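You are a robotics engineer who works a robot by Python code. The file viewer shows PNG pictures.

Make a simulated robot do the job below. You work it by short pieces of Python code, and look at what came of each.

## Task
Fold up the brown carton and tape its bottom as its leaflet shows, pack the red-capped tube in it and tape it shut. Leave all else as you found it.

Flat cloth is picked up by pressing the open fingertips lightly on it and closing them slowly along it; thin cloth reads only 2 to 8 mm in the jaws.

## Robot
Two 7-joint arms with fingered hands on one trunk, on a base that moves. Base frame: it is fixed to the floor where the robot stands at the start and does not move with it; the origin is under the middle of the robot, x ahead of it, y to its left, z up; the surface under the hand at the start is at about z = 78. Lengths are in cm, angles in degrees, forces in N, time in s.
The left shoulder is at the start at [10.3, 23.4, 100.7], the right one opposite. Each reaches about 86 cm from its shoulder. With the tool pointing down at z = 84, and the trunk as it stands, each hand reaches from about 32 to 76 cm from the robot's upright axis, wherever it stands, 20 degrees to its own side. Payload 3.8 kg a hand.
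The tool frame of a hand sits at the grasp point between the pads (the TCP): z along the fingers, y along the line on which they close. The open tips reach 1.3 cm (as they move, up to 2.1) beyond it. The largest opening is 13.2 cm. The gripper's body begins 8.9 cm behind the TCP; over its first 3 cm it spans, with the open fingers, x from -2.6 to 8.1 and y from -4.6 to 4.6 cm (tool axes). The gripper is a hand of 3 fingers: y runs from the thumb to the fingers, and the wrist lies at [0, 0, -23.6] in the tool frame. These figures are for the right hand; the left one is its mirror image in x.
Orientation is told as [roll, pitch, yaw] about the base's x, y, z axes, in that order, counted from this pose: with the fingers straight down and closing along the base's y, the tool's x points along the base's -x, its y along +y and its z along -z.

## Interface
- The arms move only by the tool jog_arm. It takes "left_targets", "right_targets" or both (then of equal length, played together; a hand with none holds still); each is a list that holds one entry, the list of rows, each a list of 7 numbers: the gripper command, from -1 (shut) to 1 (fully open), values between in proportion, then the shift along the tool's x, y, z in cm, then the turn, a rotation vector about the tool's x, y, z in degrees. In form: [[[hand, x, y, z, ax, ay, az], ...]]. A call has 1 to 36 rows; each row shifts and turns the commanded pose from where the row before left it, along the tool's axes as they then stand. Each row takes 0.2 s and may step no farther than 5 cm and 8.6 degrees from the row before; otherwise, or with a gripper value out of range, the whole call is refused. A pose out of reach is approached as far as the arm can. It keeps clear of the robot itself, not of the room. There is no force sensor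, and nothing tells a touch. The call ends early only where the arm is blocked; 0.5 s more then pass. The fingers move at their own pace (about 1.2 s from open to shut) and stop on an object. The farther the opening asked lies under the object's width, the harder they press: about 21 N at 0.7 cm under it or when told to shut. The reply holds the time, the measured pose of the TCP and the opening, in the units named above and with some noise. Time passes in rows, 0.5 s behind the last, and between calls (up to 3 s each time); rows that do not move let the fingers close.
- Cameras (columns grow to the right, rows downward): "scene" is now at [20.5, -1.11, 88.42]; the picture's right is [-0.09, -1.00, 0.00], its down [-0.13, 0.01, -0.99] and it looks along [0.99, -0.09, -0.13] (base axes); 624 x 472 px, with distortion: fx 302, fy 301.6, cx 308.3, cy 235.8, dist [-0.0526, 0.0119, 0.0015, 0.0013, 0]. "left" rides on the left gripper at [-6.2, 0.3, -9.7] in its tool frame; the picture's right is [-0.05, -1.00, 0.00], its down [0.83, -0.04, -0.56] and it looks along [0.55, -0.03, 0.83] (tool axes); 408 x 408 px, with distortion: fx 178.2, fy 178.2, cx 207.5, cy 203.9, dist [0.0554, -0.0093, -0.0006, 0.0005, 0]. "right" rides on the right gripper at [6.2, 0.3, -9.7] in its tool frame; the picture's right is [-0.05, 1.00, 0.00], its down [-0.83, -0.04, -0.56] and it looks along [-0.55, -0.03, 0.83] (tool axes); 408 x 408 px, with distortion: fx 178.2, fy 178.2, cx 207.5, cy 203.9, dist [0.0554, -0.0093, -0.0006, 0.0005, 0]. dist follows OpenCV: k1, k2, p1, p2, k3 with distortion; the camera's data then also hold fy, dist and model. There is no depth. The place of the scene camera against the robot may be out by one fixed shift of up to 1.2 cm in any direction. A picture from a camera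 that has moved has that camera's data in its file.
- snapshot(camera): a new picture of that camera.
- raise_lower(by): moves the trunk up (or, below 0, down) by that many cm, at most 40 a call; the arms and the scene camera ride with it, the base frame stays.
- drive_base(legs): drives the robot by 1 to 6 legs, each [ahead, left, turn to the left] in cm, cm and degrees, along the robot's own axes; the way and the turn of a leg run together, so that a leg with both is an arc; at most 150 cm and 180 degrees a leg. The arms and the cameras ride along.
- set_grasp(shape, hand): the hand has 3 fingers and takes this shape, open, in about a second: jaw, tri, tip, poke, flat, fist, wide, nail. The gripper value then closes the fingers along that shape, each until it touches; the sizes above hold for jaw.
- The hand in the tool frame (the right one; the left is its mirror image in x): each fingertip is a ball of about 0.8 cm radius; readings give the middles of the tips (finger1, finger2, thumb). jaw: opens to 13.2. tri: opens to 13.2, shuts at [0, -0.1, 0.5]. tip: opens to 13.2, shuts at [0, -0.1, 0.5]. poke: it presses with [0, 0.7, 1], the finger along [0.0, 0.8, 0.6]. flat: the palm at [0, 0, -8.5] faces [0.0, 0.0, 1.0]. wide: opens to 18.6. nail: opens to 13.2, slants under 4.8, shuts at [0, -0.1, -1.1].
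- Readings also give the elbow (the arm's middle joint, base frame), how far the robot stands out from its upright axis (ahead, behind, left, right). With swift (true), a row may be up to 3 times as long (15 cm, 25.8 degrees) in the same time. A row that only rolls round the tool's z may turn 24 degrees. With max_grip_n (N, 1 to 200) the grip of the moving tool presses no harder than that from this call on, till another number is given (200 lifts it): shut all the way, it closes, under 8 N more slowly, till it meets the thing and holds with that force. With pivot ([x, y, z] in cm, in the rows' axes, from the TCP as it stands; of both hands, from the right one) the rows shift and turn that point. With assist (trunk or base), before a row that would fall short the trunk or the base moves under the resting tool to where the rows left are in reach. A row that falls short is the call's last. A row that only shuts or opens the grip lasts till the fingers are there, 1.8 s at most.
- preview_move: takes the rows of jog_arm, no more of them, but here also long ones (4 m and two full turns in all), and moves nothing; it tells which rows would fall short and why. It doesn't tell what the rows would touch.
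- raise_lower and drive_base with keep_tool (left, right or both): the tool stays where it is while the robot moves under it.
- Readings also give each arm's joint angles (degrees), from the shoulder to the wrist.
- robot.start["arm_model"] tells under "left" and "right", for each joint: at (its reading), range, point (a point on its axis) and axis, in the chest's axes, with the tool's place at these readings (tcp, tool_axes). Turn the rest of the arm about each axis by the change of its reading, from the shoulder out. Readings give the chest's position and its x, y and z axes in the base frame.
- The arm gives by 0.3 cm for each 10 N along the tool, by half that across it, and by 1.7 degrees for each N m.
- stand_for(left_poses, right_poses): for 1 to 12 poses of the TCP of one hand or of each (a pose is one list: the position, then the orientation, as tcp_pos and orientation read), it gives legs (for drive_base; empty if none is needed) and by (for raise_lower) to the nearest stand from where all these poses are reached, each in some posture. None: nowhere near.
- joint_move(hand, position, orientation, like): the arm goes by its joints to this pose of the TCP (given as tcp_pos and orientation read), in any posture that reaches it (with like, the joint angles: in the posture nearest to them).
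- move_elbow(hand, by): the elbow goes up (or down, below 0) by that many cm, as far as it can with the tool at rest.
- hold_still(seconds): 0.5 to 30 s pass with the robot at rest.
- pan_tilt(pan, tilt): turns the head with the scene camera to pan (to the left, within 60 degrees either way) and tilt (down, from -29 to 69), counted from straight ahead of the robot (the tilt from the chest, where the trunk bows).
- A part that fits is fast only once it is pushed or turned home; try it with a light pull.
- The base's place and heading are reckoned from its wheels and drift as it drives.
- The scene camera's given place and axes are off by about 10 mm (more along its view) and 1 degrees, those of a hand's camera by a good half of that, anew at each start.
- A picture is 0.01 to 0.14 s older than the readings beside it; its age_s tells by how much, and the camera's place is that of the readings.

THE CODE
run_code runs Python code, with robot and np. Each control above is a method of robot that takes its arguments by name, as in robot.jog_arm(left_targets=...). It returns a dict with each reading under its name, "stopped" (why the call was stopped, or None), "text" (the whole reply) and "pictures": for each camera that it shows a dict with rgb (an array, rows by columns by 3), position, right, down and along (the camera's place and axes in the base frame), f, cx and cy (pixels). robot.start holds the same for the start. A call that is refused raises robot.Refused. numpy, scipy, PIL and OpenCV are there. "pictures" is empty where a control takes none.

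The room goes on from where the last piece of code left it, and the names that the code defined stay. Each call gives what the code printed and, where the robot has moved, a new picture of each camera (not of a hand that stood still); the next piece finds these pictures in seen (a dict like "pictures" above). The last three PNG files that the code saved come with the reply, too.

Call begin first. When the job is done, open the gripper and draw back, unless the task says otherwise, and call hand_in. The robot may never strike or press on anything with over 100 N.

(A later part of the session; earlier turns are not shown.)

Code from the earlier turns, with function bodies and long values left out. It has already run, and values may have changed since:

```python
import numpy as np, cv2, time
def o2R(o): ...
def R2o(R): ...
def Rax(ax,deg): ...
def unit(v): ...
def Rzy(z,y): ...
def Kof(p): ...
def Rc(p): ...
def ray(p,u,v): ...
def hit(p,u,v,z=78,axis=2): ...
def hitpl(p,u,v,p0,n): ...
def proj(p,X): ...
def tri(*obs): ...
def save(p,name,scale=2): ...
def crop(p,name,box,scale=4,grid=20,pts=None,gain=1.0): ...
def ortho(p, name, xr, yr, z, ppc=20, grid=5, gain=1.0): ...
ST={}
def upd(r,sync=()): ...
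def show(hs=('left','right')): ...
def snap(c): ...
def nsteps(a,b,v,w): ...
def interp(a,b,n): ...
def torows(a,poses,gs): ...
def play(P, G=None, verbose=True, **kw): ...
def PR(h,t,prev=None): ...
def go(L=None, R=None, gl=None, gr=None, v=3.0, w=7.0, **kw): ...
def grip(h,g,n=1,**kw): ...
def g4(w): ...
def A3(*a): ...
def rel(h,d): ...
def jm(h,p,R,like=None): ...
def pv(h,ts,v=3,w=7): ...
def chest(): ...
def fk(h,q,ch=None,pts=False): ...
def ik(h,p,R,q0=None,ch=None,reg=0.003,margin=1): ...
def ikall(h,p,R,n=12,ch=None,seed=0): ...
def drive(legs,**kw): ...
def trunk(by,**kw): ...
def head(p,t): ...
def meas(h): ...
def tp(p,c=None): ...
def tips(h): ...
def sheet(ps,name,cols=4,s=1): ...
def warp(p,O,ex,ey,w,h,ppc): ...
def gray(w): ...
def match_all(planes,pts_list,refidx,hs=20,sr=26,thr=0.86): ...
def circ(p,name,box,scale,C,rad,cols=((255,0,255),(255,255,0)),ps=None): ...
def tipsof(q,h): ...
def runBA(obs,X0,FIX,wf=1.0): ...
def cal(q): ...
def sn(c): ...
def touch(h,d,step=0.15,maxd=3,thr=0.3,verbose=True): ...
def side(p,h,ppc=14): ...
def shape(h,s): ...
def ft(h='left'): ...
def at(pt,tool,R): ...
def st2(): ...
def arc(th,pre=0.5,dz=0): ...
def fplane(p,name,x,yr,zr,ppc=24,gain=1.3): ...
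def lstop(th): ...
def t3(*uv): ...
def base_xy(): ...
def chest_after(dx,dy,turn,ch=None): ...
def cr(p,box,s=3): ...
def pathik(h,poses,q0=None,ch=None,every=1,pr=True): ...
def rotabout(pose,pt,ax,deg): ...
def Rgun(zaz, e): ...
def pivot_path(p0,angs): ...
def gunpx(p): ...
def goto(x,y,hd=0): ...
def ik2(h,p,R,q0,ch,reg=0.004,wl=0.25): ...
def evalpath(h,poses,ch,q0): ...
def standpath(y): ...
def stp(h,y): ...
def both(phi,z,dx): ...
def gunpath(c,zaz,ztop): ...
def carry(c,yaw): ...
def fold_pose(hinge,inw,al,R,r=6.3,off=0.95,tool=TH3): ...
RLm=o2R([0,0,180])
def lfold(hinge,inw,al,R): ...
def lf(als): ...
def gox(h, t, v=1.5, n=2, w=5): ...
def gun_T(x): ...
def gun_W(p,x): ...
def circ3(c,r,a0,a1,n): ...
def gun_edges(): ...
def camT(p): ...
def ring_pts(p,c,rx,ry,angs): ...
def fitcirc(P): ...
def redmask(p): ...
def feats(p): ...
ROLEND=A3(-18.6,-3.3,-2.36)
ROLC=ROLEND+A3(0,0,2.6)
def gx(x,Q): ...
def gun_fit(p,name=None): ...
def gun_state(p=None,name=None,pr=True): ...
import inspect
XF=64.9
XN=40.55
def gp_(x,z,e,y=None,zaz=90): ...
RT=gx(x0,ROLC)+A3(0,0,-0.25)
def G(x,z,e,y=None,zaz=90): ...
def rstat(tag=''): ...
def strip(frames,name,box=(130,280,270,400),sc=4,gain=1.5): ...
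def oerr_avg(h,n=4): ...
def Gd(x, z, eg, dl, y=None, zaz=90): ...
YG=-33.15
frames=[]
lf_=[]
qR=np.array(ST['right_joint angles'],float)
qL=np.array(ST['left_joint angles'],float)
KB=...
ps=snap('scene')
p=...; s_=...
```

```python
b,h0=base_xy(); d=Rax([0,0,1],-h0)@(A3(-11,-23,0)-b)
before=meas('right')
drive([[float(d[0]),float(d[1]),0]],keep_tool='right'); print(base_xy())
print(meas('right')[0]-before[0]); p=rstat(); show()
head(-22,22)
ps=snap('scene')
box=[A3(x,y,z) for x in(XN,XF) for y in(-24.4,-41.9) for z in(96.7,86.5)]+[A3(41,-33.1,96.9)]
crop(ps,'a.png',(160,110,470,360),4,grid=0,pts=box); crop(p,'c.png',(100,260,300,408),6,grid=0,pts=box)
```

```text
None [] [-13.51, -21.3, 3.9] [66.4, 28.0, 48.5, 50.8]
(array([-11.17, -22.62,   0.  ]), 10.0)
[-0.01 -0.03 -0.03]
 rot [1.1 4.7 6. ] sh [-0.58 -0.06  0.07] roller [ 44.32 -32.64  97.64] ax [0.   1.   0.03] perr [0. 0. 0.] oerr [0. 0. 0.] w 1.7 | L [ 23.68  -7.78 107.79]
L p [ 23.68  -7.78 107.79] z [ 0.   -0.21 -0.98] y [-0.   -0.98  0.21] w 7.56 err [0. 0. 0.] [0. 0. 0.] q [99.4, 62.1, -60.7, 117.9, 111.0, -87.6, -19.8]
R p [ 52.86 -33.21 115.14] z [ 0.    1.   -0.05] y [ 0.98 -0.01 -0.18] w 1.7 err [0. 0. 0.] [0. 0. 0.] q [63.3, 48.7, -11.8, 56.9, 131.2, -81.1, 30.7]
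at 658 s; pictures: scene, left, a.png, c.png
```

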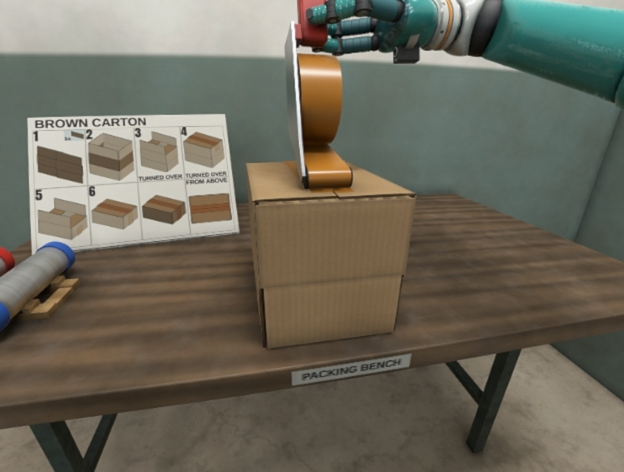

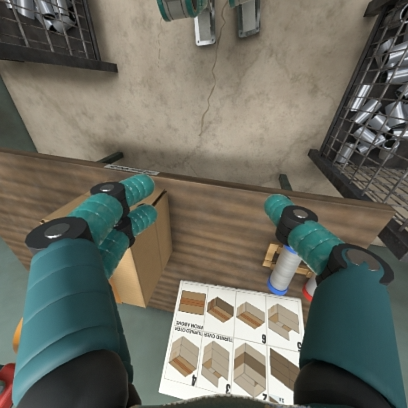

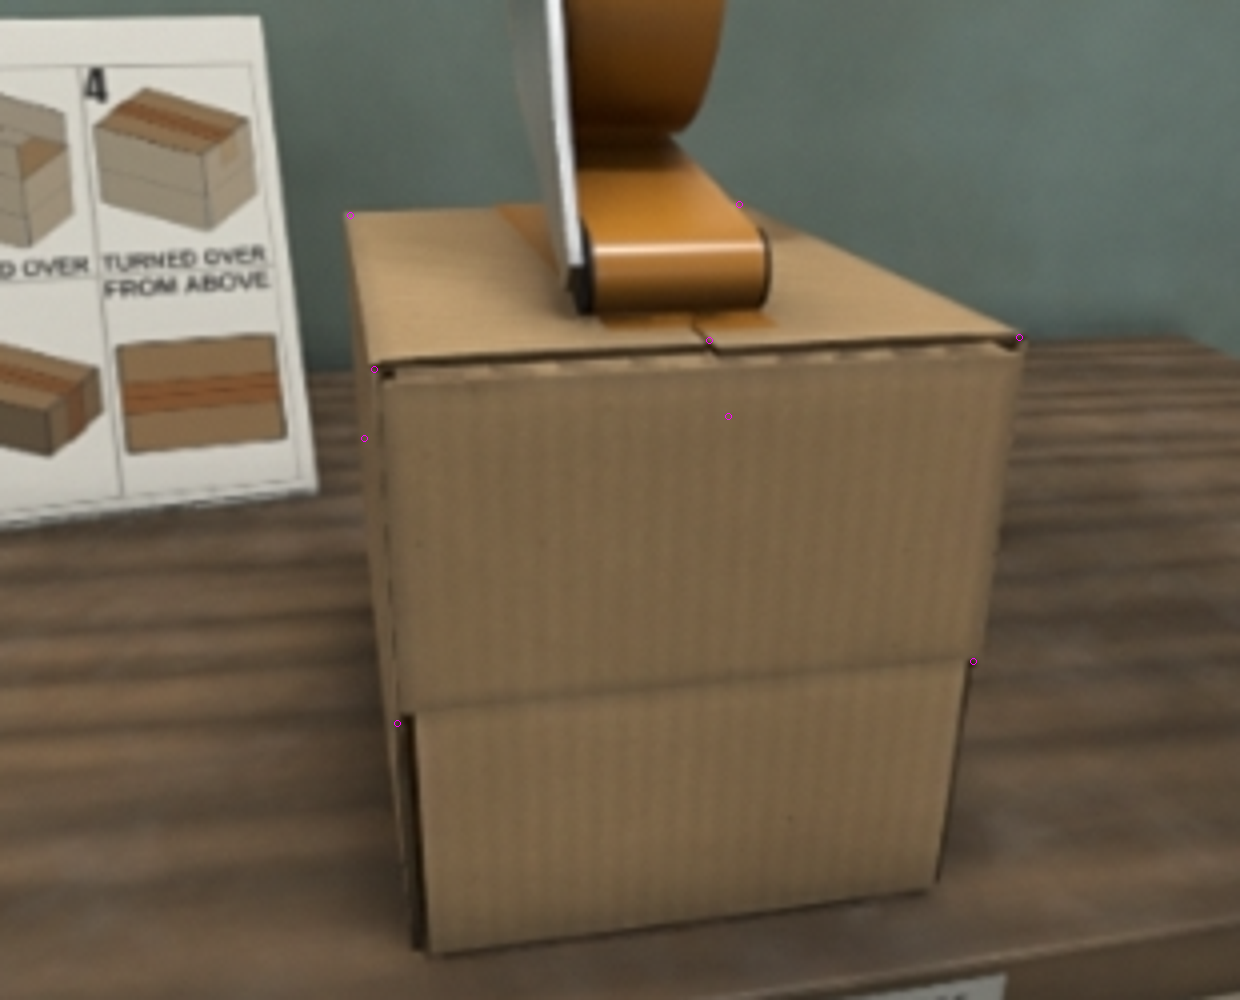

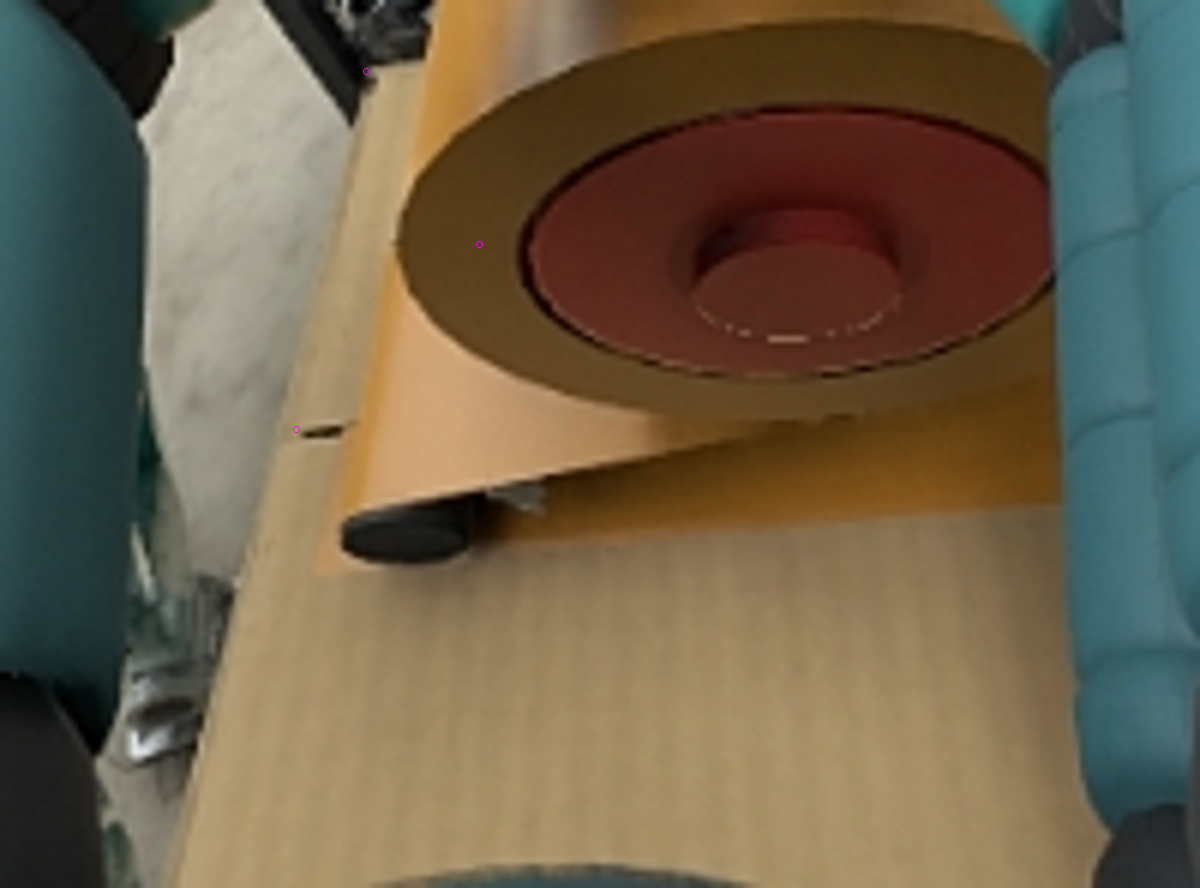

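```python
YG=-33.5
for x,z,dl in ((43.5,98.0,5),(42.4,98.0,5),(42.2,98.1,2),(42.0,98.5,0),(42.0,98.8,-0.7)):
    go(R=Gd(x,z,105,dl,YG),v=0.5,w=1.5,verbose=False); p=rstat((x,z,dl))
xs,rc,ax,p=gun_state()
print('RT now',gx(xs,ROLC)+A3(0,0,-0.25),RT)
ps=snap('scene'); crop(ps,'a.png',(260,130,420,230),8,grid=0,pts=[rc]); crop(p,'c.png',(100,260,300,408),6,grid=0)
```

```text
(43.5, 98.0, 5) rot [0.6 5.8 4.6] sh [-0.62 -0.01  0.12] roller [ 43.34 -32.66  97.63] ax [0.01 1.   0.04] perr [-0.04 -0.03 -0.03] oerr [-0.  -0.2  0.6] w 1.7 | L [ 23.64  -7.91 107.9 ]
(42.4, 98.0, 5) rot [0.3 6.  4.2] sh [-0.63  0.01  0.11] roller [ 42.44 -32.44  97.55] ax [0.02 1.   0.05] perr [-0.11 -0.02  0.01] oerr [-0.1  0.2  0.2] w 1.7 | L [ 23.65  -7.91 107.89]
(42.2, 98.1, 2) rot [1.  7.3 2. ] sh [-0.73  0.06  0.17] roller [ 42.11 -32.    97.58] ax [0.01 1.   0.08] perr [-0.01  0.02 -0.05] oerr [ 0.2  0.1 -0.2] w 1.64 | L [ 23.66  -7.91 107.9 ]
(42.0, 98.5, 0) rot [1.1 6.9 2. ] sh [-0.7   0.04  0.16] roller [ 41.32 -32.3   98.39] ax [0.01 1.   0.06] perr [ 0.07 -0.03  0.04] oerr [ 0.1 -0.3 -0.2] w 1.64 | L [ 23.66  -7.91 107.91]
(42.0, 98.8, -0.7) rot [2.9 7.  2.3] sh [-0.84 -0.05  0.21] roller [ 40.91 -32.21  98.61] ax [-0.01  1.    0.08] perr [ 0.07  0.06 -0.06] oerr [-0.1 -0.2 -0.4] w 1.65 | L [ 23.66  -7.9  107.89]
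gun rot [2.  6.9 2.1] sh [-0.72  0.    0.17] res 0.53 roller [ 41.07 -31.97  98.67] axis [0.   1.   0.07]
RT now [-19.08  -4.     2.25] [-18.82  -3.14   0.97]
at 662 s; pictures: scene, right, a.png, c.png
```

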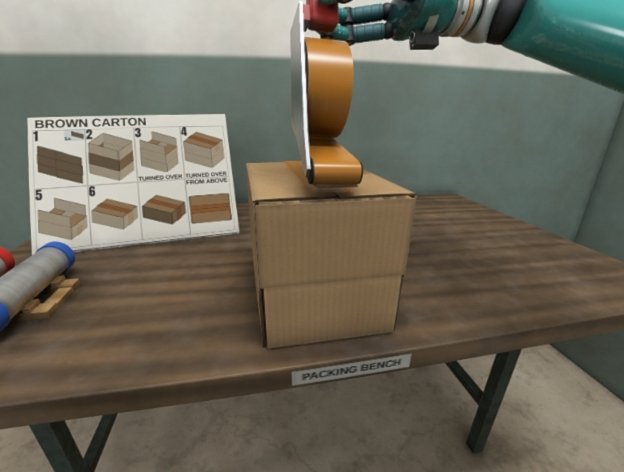

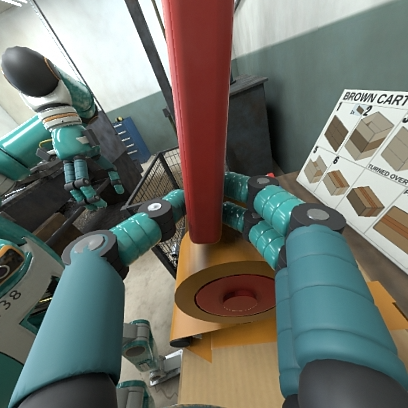

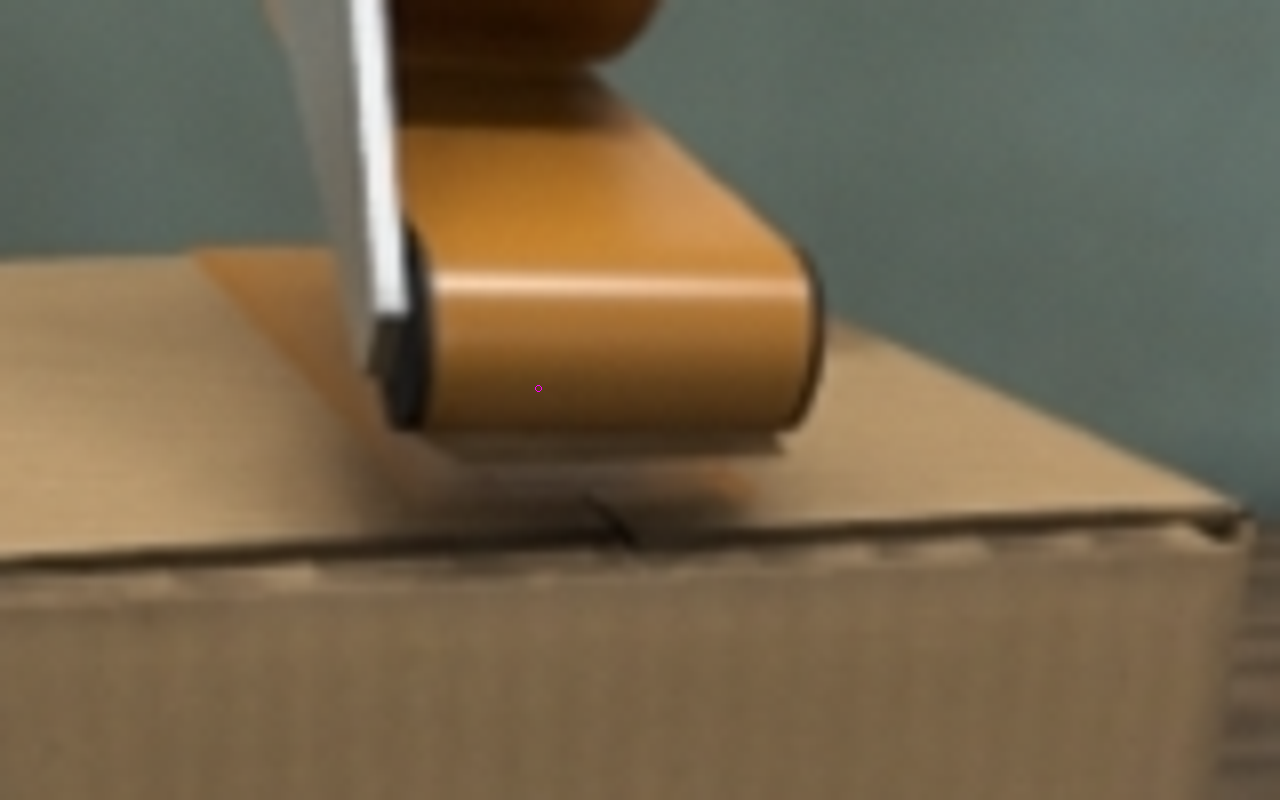

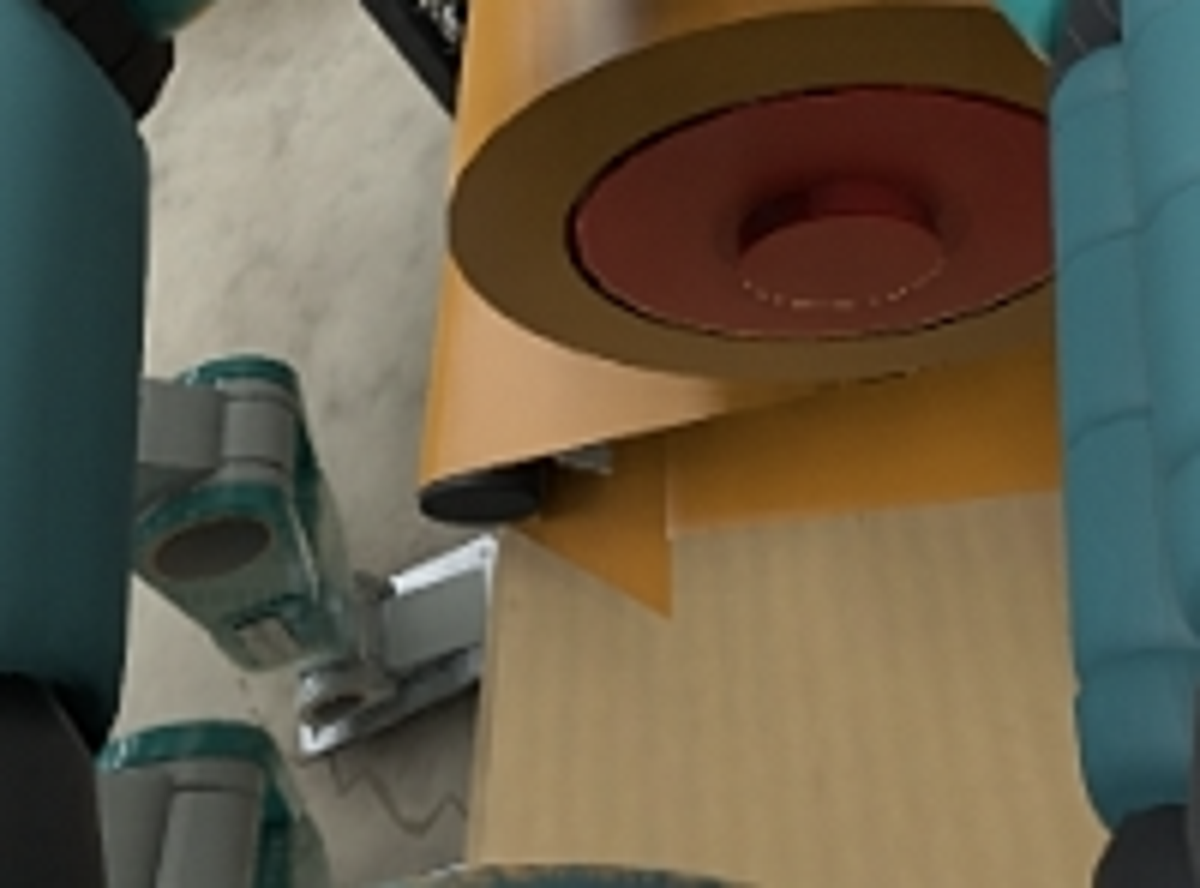

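```python
pe=tri([ps,p],[(361.5,172.5),(180,343.7)]) if False else None
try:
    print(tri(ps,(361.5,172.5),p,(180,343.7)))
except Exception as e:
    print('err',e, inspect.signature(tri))
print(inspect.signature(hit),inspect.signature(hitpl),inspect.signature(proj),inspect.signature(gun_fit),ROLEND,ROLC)
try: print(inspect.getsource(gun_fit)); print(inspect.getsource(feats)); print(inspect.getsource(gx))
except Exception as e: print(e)
crop(p,'c.png',(120,180,300,300),7,grid=0)
```

```text
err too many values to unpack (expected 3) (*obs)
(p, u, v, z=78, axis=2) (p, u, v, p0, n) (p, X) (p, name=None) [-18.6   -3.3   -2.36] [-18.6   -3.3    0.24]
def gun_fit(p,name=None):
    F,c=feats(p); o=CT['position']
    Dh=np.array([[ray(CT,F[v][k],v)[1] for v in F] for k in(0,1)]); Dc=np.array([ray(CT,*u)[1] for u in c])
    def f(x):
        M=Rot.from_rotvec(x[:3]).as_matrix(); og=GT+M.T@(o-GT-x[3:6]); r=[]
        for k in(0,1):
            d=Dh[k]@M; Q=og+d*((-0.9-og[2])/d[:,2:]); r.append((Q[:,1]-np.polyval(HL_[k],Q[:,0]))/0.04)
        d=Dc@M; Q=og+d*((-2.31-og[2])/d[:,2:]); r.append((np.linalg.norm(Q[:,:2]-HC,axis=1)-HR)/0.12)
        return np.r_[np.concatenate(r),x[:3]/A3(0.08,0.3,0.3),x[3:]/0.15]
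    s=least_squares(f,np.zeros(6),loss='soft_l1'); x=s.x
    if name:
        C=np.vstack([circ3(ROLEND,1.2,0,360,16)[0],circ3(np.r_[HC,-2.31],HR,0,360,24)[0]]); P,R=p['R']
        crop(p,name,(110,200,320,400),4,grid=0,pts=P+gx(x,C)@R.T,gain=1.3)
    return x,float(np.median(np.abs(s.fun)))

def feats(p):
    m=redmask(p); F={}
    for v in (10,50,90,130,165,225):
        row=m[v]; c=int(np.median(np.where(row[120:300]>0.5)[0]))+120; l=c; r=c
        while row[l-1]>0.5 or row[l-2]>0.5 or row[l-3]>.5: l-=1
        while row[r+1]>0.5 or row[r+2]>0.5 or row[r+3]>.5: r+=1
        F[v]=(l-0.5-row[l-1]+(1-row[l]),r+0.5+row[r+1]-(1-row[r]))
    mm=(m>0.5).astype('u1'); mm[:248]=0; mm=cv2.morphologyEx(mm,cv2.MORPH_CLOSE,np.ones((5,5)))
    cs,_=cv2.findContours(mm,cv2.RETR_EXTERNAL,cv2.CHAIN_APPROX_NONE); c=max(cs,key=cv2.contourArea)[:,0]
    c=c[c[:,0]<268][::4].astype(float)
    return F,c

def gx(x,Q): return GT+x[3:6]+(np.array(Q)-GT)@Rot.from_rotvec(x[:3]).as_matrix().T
at 662 s; pictures: c.png
```

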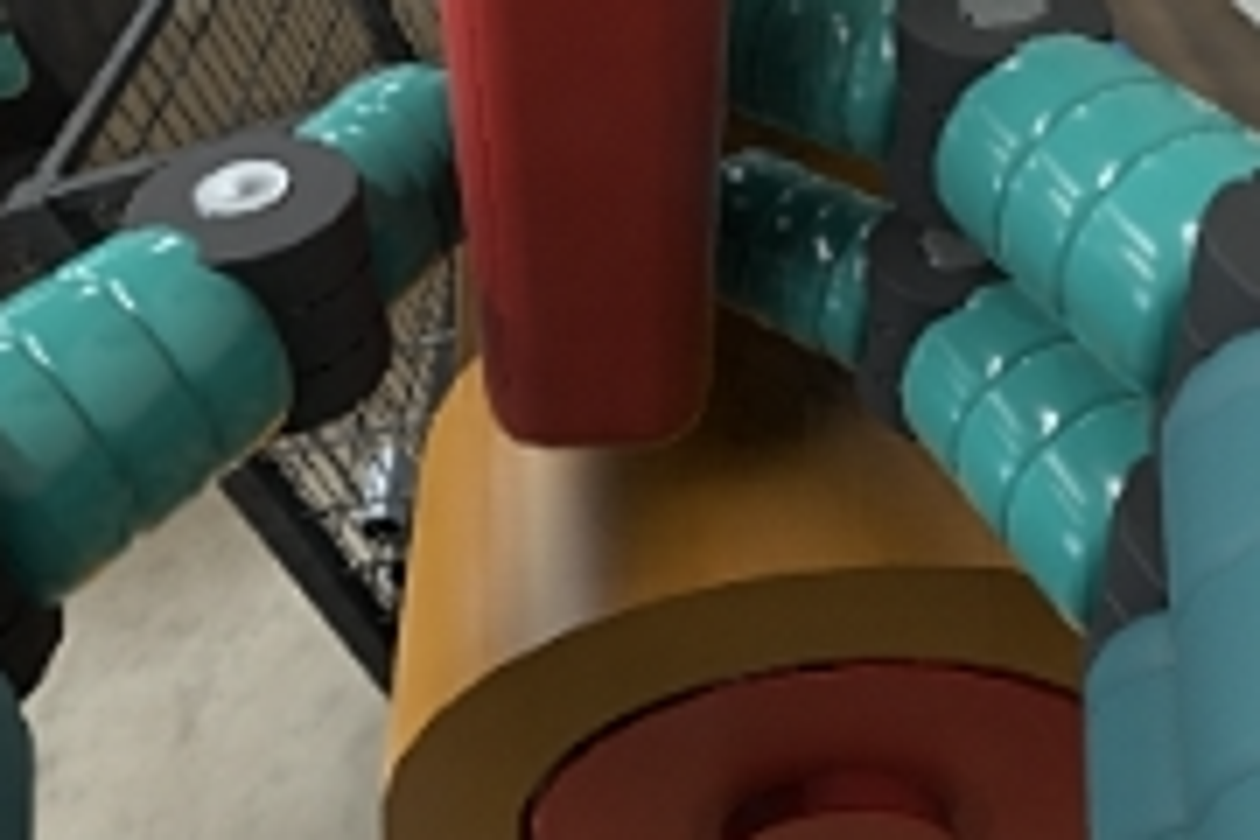

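```python
r_=tri((ps,361.5,172.5),(p,180,343.7)); print(r_)
E=r_[0] if isinstance(r_,tuple) else r_
P,R=p['R']; print('tool',R.T@(E-P),'tracker',gx(xs,ROLEND),'world tracker',P+R@gx(xs,ROLEND))
print('left end',hit(ps,310.6,171.3,z=E[0],axis=0))
print('seam end',tri((ps,260+635/8,130+541/8),(p,100+575/6,260+440/6)) if False else hit(ps,260+632/8,130+538/8,z=96.9), hit(ps,260+632/8,130+538/8,z=41.0,axis=0))
print('anchor corner',hit(p,100+670/6,260+616/6,z=96.95),'tape edge',hit(p,100+700/6,260+528/6,z=96.9),hit(p,100+1050/6,260+490/6,z=96.9))
print('box edge',hit(p,100+497/6,260+560/6,z=96.9),hit(p,100+470/6,260+860/6,z=96.9))
print(ST['right_fingertips'])
```

```text
(array([ 41.05, -35.59,  99.15]), [0.09, 0.09])
tool [-18.82  -4.09  -1.14] tracker [-19.4   -3.92  -0.08] world tracker [ 41.07 -34.57  98.49]
left end [ 41.05 -30.26  99.42]
seam end [ 39.94 -33.    96.9 ] [ 41.   -33.35  96.6 ]
anchor corner [ 44.21 -36.93  96.95] tape edge [ 44.86 -35.69  96.9 ] [ 51.66 -35.74  96.9 ]
box edge [ 40.52 -35.76  96.9 ] [ 40.47 -39.7   96.9 ]
[[1.16, 1.6, 0.46], [-1.19, 1.58, 0.52], [-0.04, -1.73, 0.39]]
at 662 s; pictures: none, as the robot has not moved
```

```python
RT2=A3(-18.82,-3.14,0)
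def Gd2(x,z,eg,dl,y,tilt):
    Rg_=Rgun(90,eg); t=Rg_[:,1]
    p=A3(x,y,z)-Rg_@RT2+t*(0.036*dl)
    return (p,Rgun(90,eg-dl)@Rax([0,1,0],tilt))
YT=-32.85; TL_=-7.0
go(R=Gd2(42.6,98.9,105,2.8,YT,TL_),v=0.5,w=1.5,verbose=False); p=rstat()
ps=snap('scene'); crop(ps,'a.png',(260,130,420,230),8,grid=0,pts=[A3(42.6,y,98.9) for y in(-30.65,-33.3,-35.95)]); crop(p,'c.png',(100,260,300,408),6,grid=0)
print(oerr_avg('right',3))
```

```text
rot [2.4 7.5 2.2] sh [-0.72 -0.02  0.17] roller [ 42.68 -32.71  98.38] ax [-0.04  1.    0.02] perr [0.12 0.   0.05] oerr [ 0.2  0.2 -0. ] w 1.65 | L [ 23.68  -7.91 107.88]
(array([ 0.06,  0.21, -0.16]), array([ 0.12, -0.04,  0.05]))
at 664 s; pictures: scene, right, a.png, c.png
```

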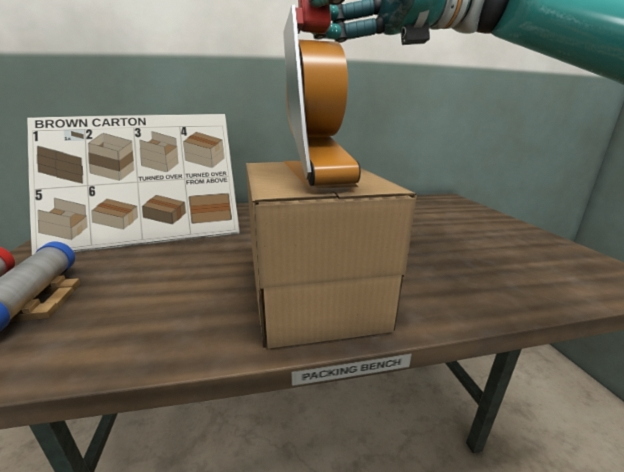

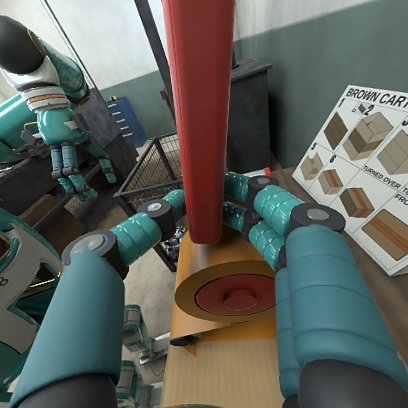

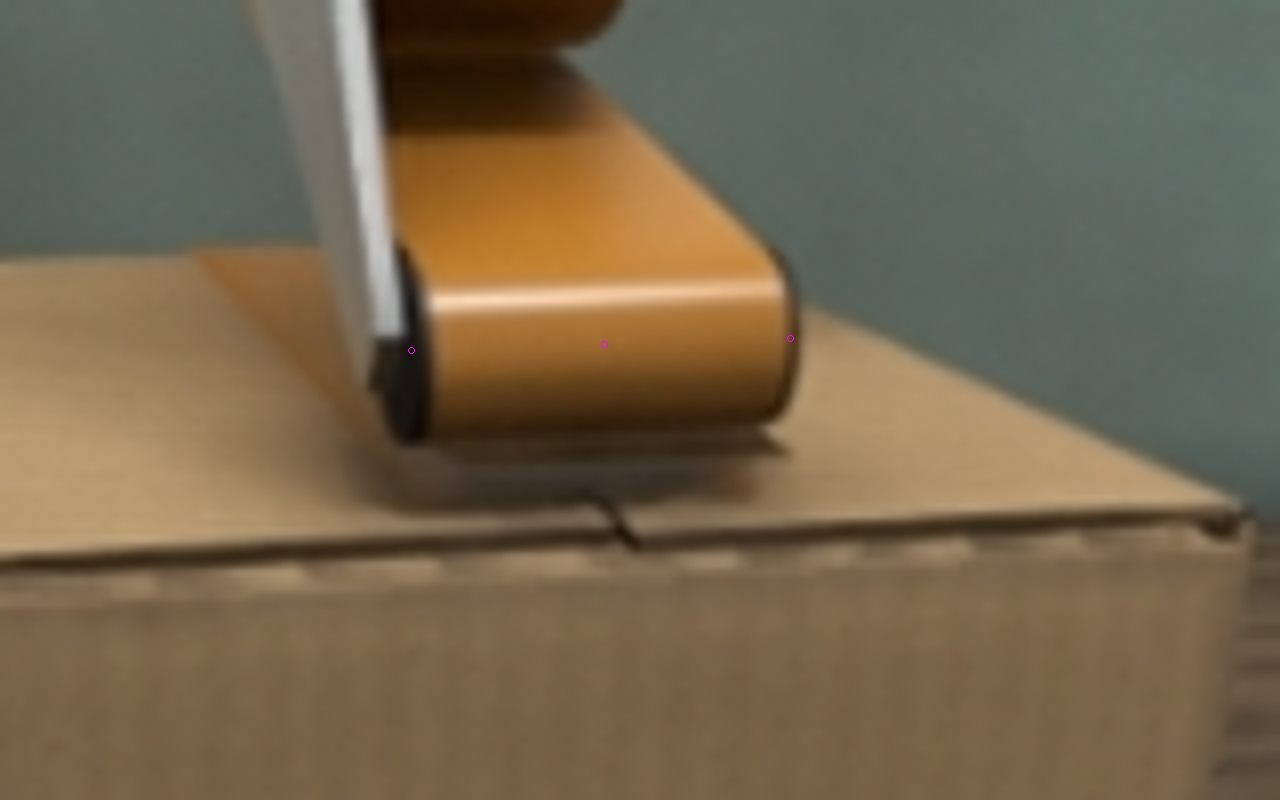

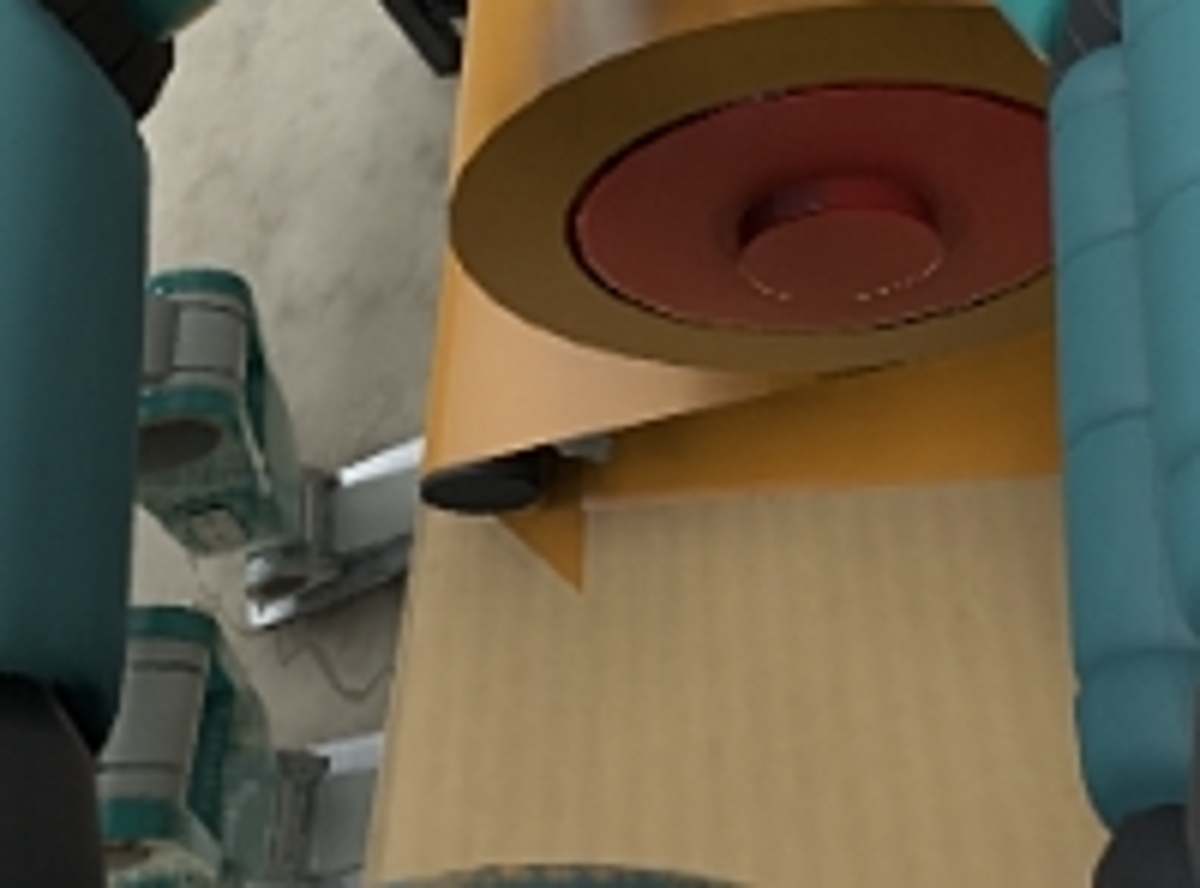

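```python
frames=[]; sc_=[]
for x,z,dl in ((44.0,98.3,2.8),(44.1,98.05,5),(44.1,98.05,8),(44.1,98.05,11),(43.2,98.05,11),(42.4,98.05,11),(41.9,98.05,11)):
    go(R=Gd2(x,z,105,dl,YT,TL_),v=0.4,w=1.5,verbose=False); p=rstat((x,z,dl)); frames.append(p); sc_.append(snap('scene'))
strip([frames[i] for i in (1,3,5,6)],'c.png',box=(135,305,235,385),sc=4,gain=1.1)
strip([sc_[i] for i in (3,5,6)],'a.png',box=(295,150,375,215),sc=6,gain=1.2)
```

```text
(44.0, 98.3, 2.8) rot [2.2 7.1 2.2] sh [-0.66 -0.    0.14] roller [ 44.04 -32.79  97.84] ax [-0.04  1.    0.01] perr [0.03 0.09 0.06] oerr [0.2 0.1 0. ] w 1.64 | L [ 23.67  -7.9  107.88]
(44.1, 98.05, 5) rot [2.  7.2 3.6] sh [-0.65 -0.    0.13] roller [ 44.45 -32.67  97.54] ax [-0.03  1.    0.01] perr [0.04 0.17 0.11] oerr [0.2 0.2 0.1] w 1.64 | L [ 23.66  -7.91 107.89]
(44.1, 98.05, 8) rot [2.9 7.4 6.3] sh [-0.62 -0.03  0.13] roller [ 44.43 -32.75  97.61] ax [-0.04  1.    0.02] perr [-0.03  0.05  0.17] oerr [0.3 0.2 0.5] w 1.62 | L [ 23.64  -7.9  107.88]
(44.1, 98.05, 11) rot [3.  7.9 8.9] sh [-0.58 -0.03  0.12] roller [ 44.58 -32.77  97.65] ax [-0.04  1.    0.02] perr [-0.   -0.04  0.2 ] oerr [0.2 0.  1. ] w 1.6 | L [ 23.64  -7.9  107.87]
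(43.2, 98.05, 11) rot [3.4 7.9 8.7] sh [-0.57 -0.04  0.1 ] roller [ 43.75 -32.77  97.67] ax [-0.05  1.    0.02] perr [-0.08  0.04  0.26] oerr [ 0.2 -0.1  0.7] w 1.6 | L [ 23.64  -7.89 107.87]
(42.4, 98.05, 11) rot [3.5 7.9 8.7] sh [-0.57 -0.04  0.09] roller [ 42.95 -32.76  97.5 ] ax [-0.05  1.    0.03] perr [-0.06  0.01  0.09] oerr [0.2 0.  0.7] w 1.6 | L [ 23.63  -7.9  107.89]
(41.9, 98.05, 11) rot [2.8 7.6 8.6] sh [-0.57 -0.01  0.12] roller [ 42.58 -32.94  97.63] ax [-0.04  1.    0.01] perr [ 0.01 -0.07  0.24] oerr [ 0.3 -0.2  0.7] w 1.6 | L [ 23.64  -7.89 107.89]
at 671 s; pictures: scene, right, c.png, a.png
```

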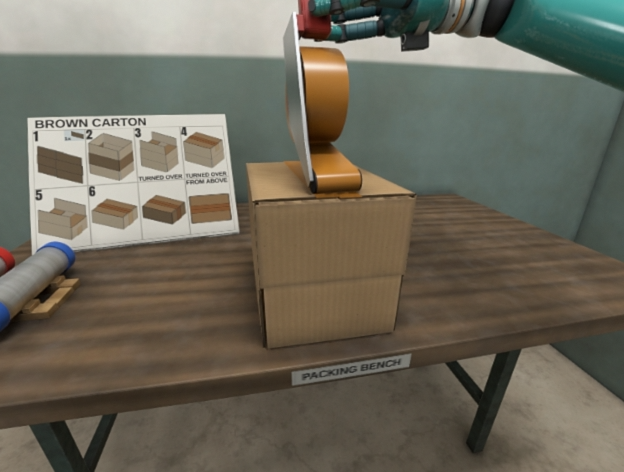

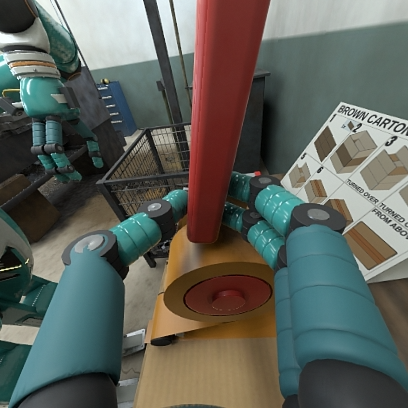

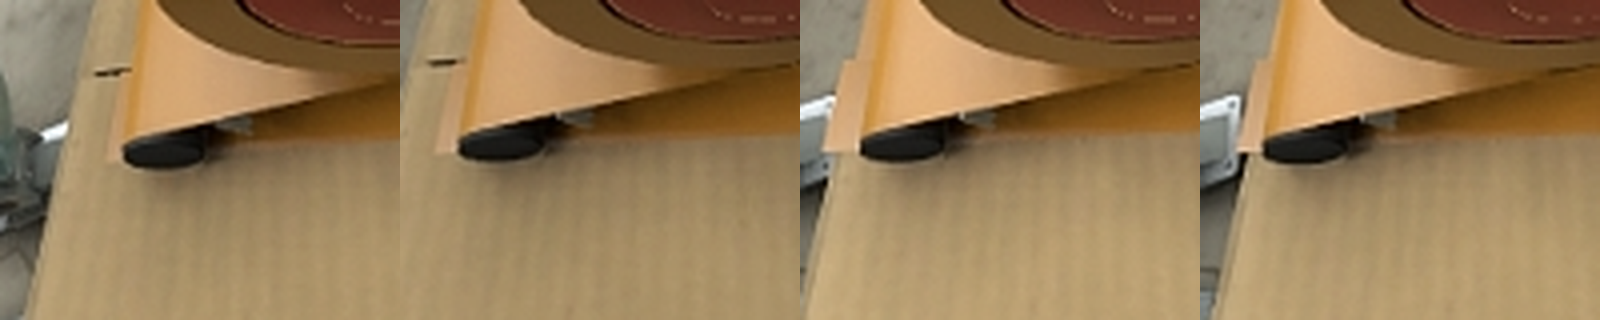

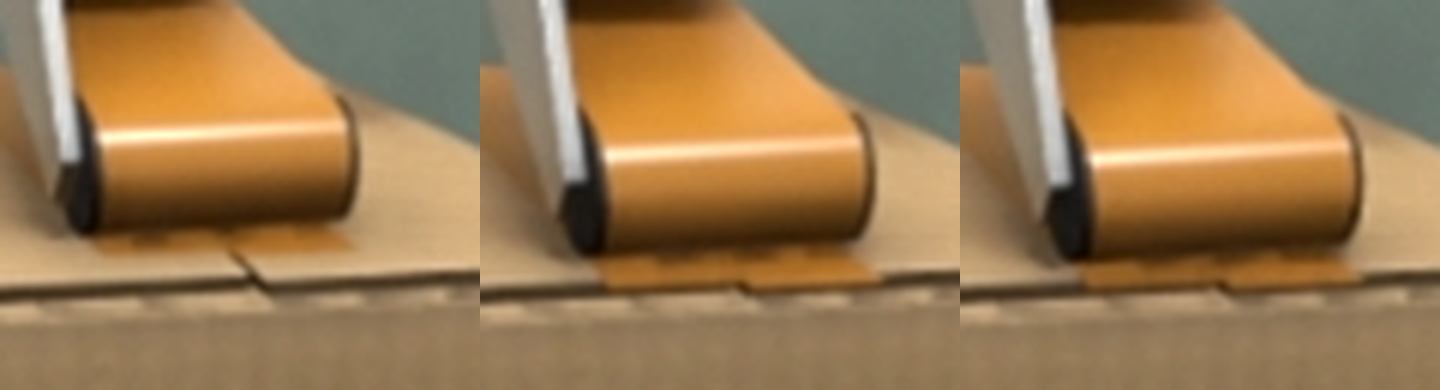

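```python
for x,z,dl in ((41.2,98.05,11),(41.3,98.1,7),(41.5,98.5,4.5),(41.5,98.8,4)):
    go(R=Gd2(x,z,105,dl,YT,TL_),v=0.4,w=1.5,verbose=False); p=rstat((x,z,dl))
dg=lambda e: 5.6*np.cos(np.radians(e-3))+1.2
path=[Gd2(41.5,98.9,e,4+dg(e)-dg(105),YT,TL_) for e in np.arange(100,59,-5)]
pv('right',path+[Gd2(41.5,98.9,e,4+dg(e)-dg(105),YT,TL_) for e in (50,40,30)]+[Gd2(39.4,91.3,30,17,YT,TL_)])
go(R=path,v=1.5,w=2.5); p=rstat()
ps=snap('scene'); crop(ps,'a.png',(260,100,420,230),7,grid=0,pts=[A3(41.5,y,98.9) for y in(-30.65,-33.3,-35.95)]); crop(p,'c.png',(100,260,300,408),6,grid=0)
```

```text
(41.2, 98.05, 11) rot [2.9 8.  8.6] sh [-0.55 -0.02  0.09] roller [ 41.86 -32.74  97.54] ax [-0.04  1.    0.02] perr [-0.03 -0.01  0.13] oerr [ 0.1 -0.1  0.7] w 1.6 | L [ 23.63  -7.9  107.9 ]
(41.3, 98.1, 7) rot [2.6 7.4 5.7] sh [-0.6   0.02  0.1 ] roller [ 41.73 -32.88  97.58] ax [-0.04  1.    0.01] perr [0.01 0.04 0.07] oerr [ 0.1 -0.1 -0. ] w 1.6 | L [ 23.65  -7.91 107.93]
(41.5, 98.5, 4.5) rot [3.4 7.2 3.7] sh [-0.66 -0.02  0.13] roller [ 41.5  -32.91  98.01] ax [-0.05  1.    0.02] perr [-0.14 -0.    0.09] oerr [ 0.1  0.2 -0.1] w 1.59 | L [ 23.66  -7.9  107.91]
(41.5, 98.8, 4) rot [3.2 7.3 3.4] sh [-0.64 -0.01  0.11] roller [ 41.6  -32.92  98.4 ] ax [-0.05  1.    0.01] perr [0.05 0.11 0.1 ] oerr [ 0.2 -0.2 -0. ] w 1.59 | L [ 23.66  -7.9  107.92]
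every row is in reach
right fingertips at the last pose, as now bent (base frame): [[20.7, -34.6, 106.0], [22.9, -35.2, 105.2], [21.0, -34.9, 102.4]]
R p [ 35.08 -32.92 117.04] z [ 0.07  0.99 -0.1 ] y [0.79 0.   0.62] w 1.59 err [ 0.01 -0.07  0.12] [-0.1 -0.   0.2] q [31.9, 54.3, 10.0, 113.4, 122.5, -63.8, 11.8]
 rot [2.8 6.5 5.9] sh [-0.62 -0.02  0.18] roller [ 42.58 -33.18  99.01] ax [-0.03  1.   -0.03] perr [ 0.01 -0.07  0.12] oerr [ 0.2  0.  -0. ] w 1.59 | L [ 23.66  -7.91 107.89]
at 680 s; pictures: scene, right, a.png, c.png
```

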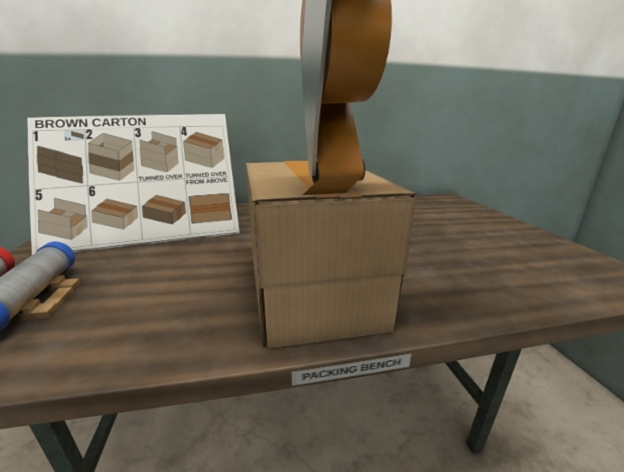

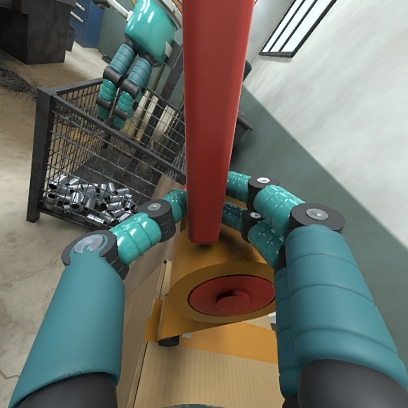

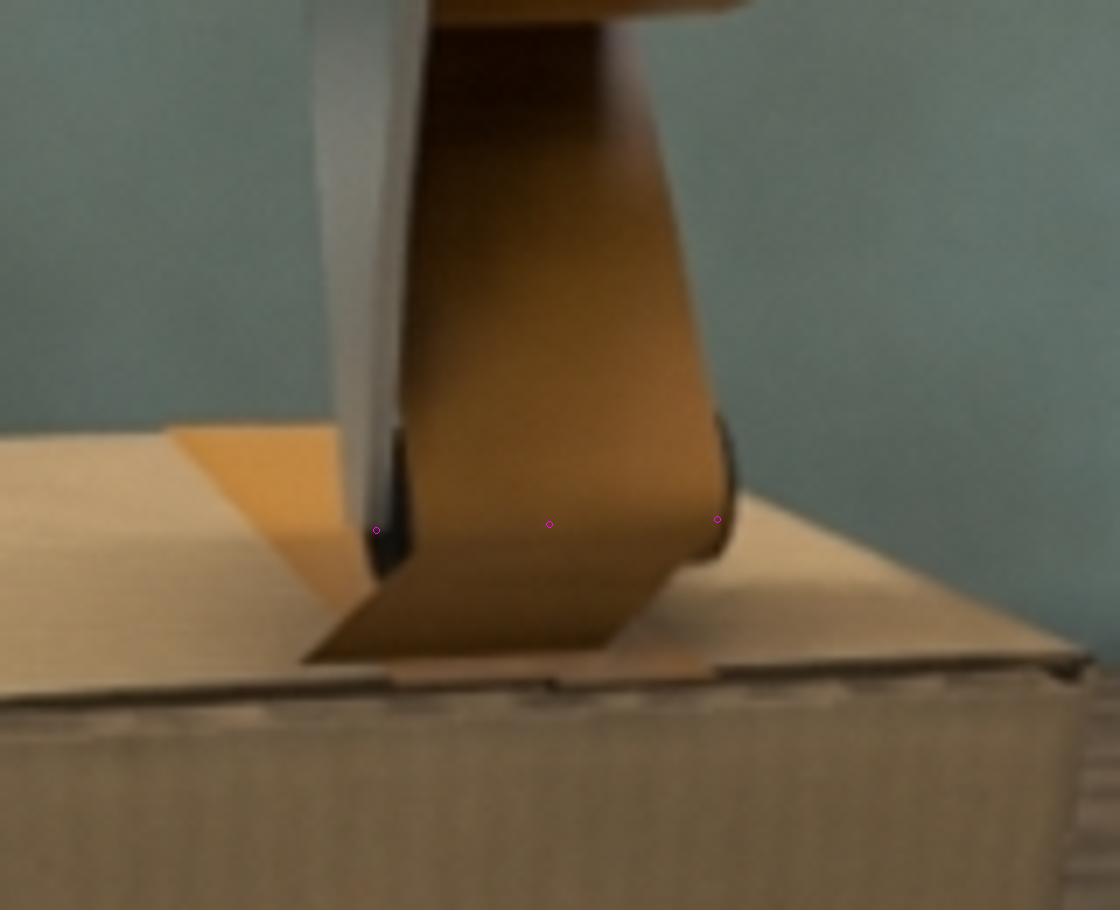

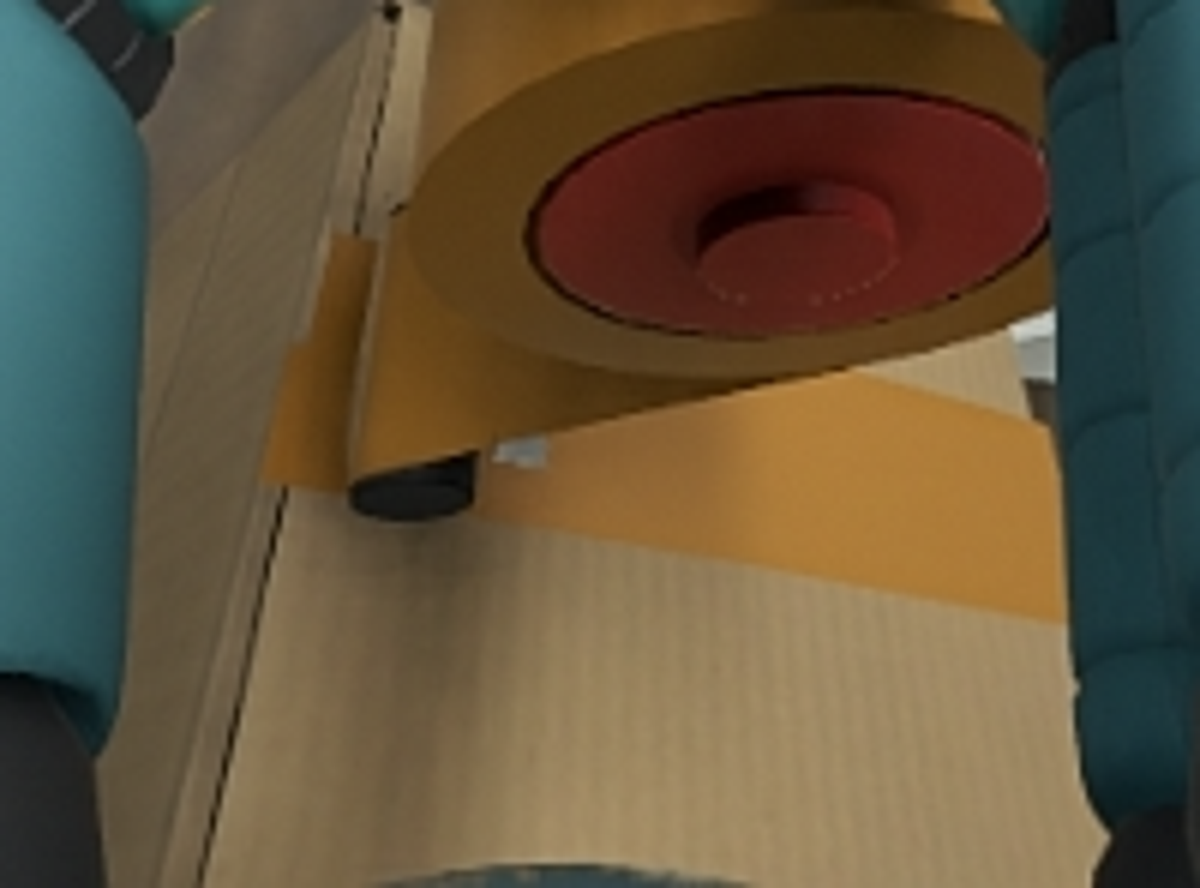

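```python
path=[Gd2(41.2,98.7,e,dl,YT,TL_+0.5) for e,dl in ((55,6.2),(50,6.4),(45,6.6),(40,6.8),(35,7),(30,7.2))]
go(R=path,v=1.5,w=2.5); p=rstat()
ps=snap('scene'); crop(ps,'a.png',(260,60,460,230),6,grid=0,pts=[A3(41.2,y,98.7) for y in(-30.65,-33.3,-35.95)])
def lean(az,ang,ydir):
    a=np.radians(az); s=np.radians(ang); z=A3(-np.sin(s)*np.cos(a),-np.sin(s)*np.sin(a),-np.cos(s)); return Rzy(z,np.array(ydir,float))
RH=lean(125,35,[-np.cos(np.radians(35)),-np.sin(np.radians(35)),0])
tl=np.array(ST['left_fingertips']); print((tl@RH.T).round(2))
RH=RH@Rax([1,0,0],4.5); print((tl@RH.T).round(2))
RH2=lean(125,35,[-np.cos(np.radians(35)),-np.sin(np.radians(35)),0])@Rax([1,0,0],-4.5); print((tl@RH2.T).round(2))
```

```text
R p [ 26.46 -32.87 110.99] z [ 0.1   0.99 -0.05] y [0.39 0.   0.92] w 1.53 err [-0.14 -0.02 -0.06] [-0.2  0.1  0.1] q [12.1, 42.3, 18.7, 131.3, 116.1, -63.3, -17.2]
 rot [1.4 5.7 8.2] sh [-0.71 -0.09  0.29] roller [ 41.36 -32.99  98.19] ax [ 0.    1.   -0.02] perr [-0.14 -0.02 -0.06] oerr [0.2 0.  0.1] w 1.53 | L [ 23.65  -7.91 107.89]
[[-4.08 -2.07 -1.18]
 [-3.04 -3.75  0.25]
 [ 4.02  2.5  -0.32]]
[[-3.91 -2.21 -1.47]
 [-2.87 -3.89 -0.05]
 [ 3.92  2.69 -0.01]]
[[-4.22 -1.93 -0.89]
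 [-3.18 -3.59  0.55]
 [ 4.11  2.3  -0.62]]
at 683 s; pictures: scene, right, a.png
```

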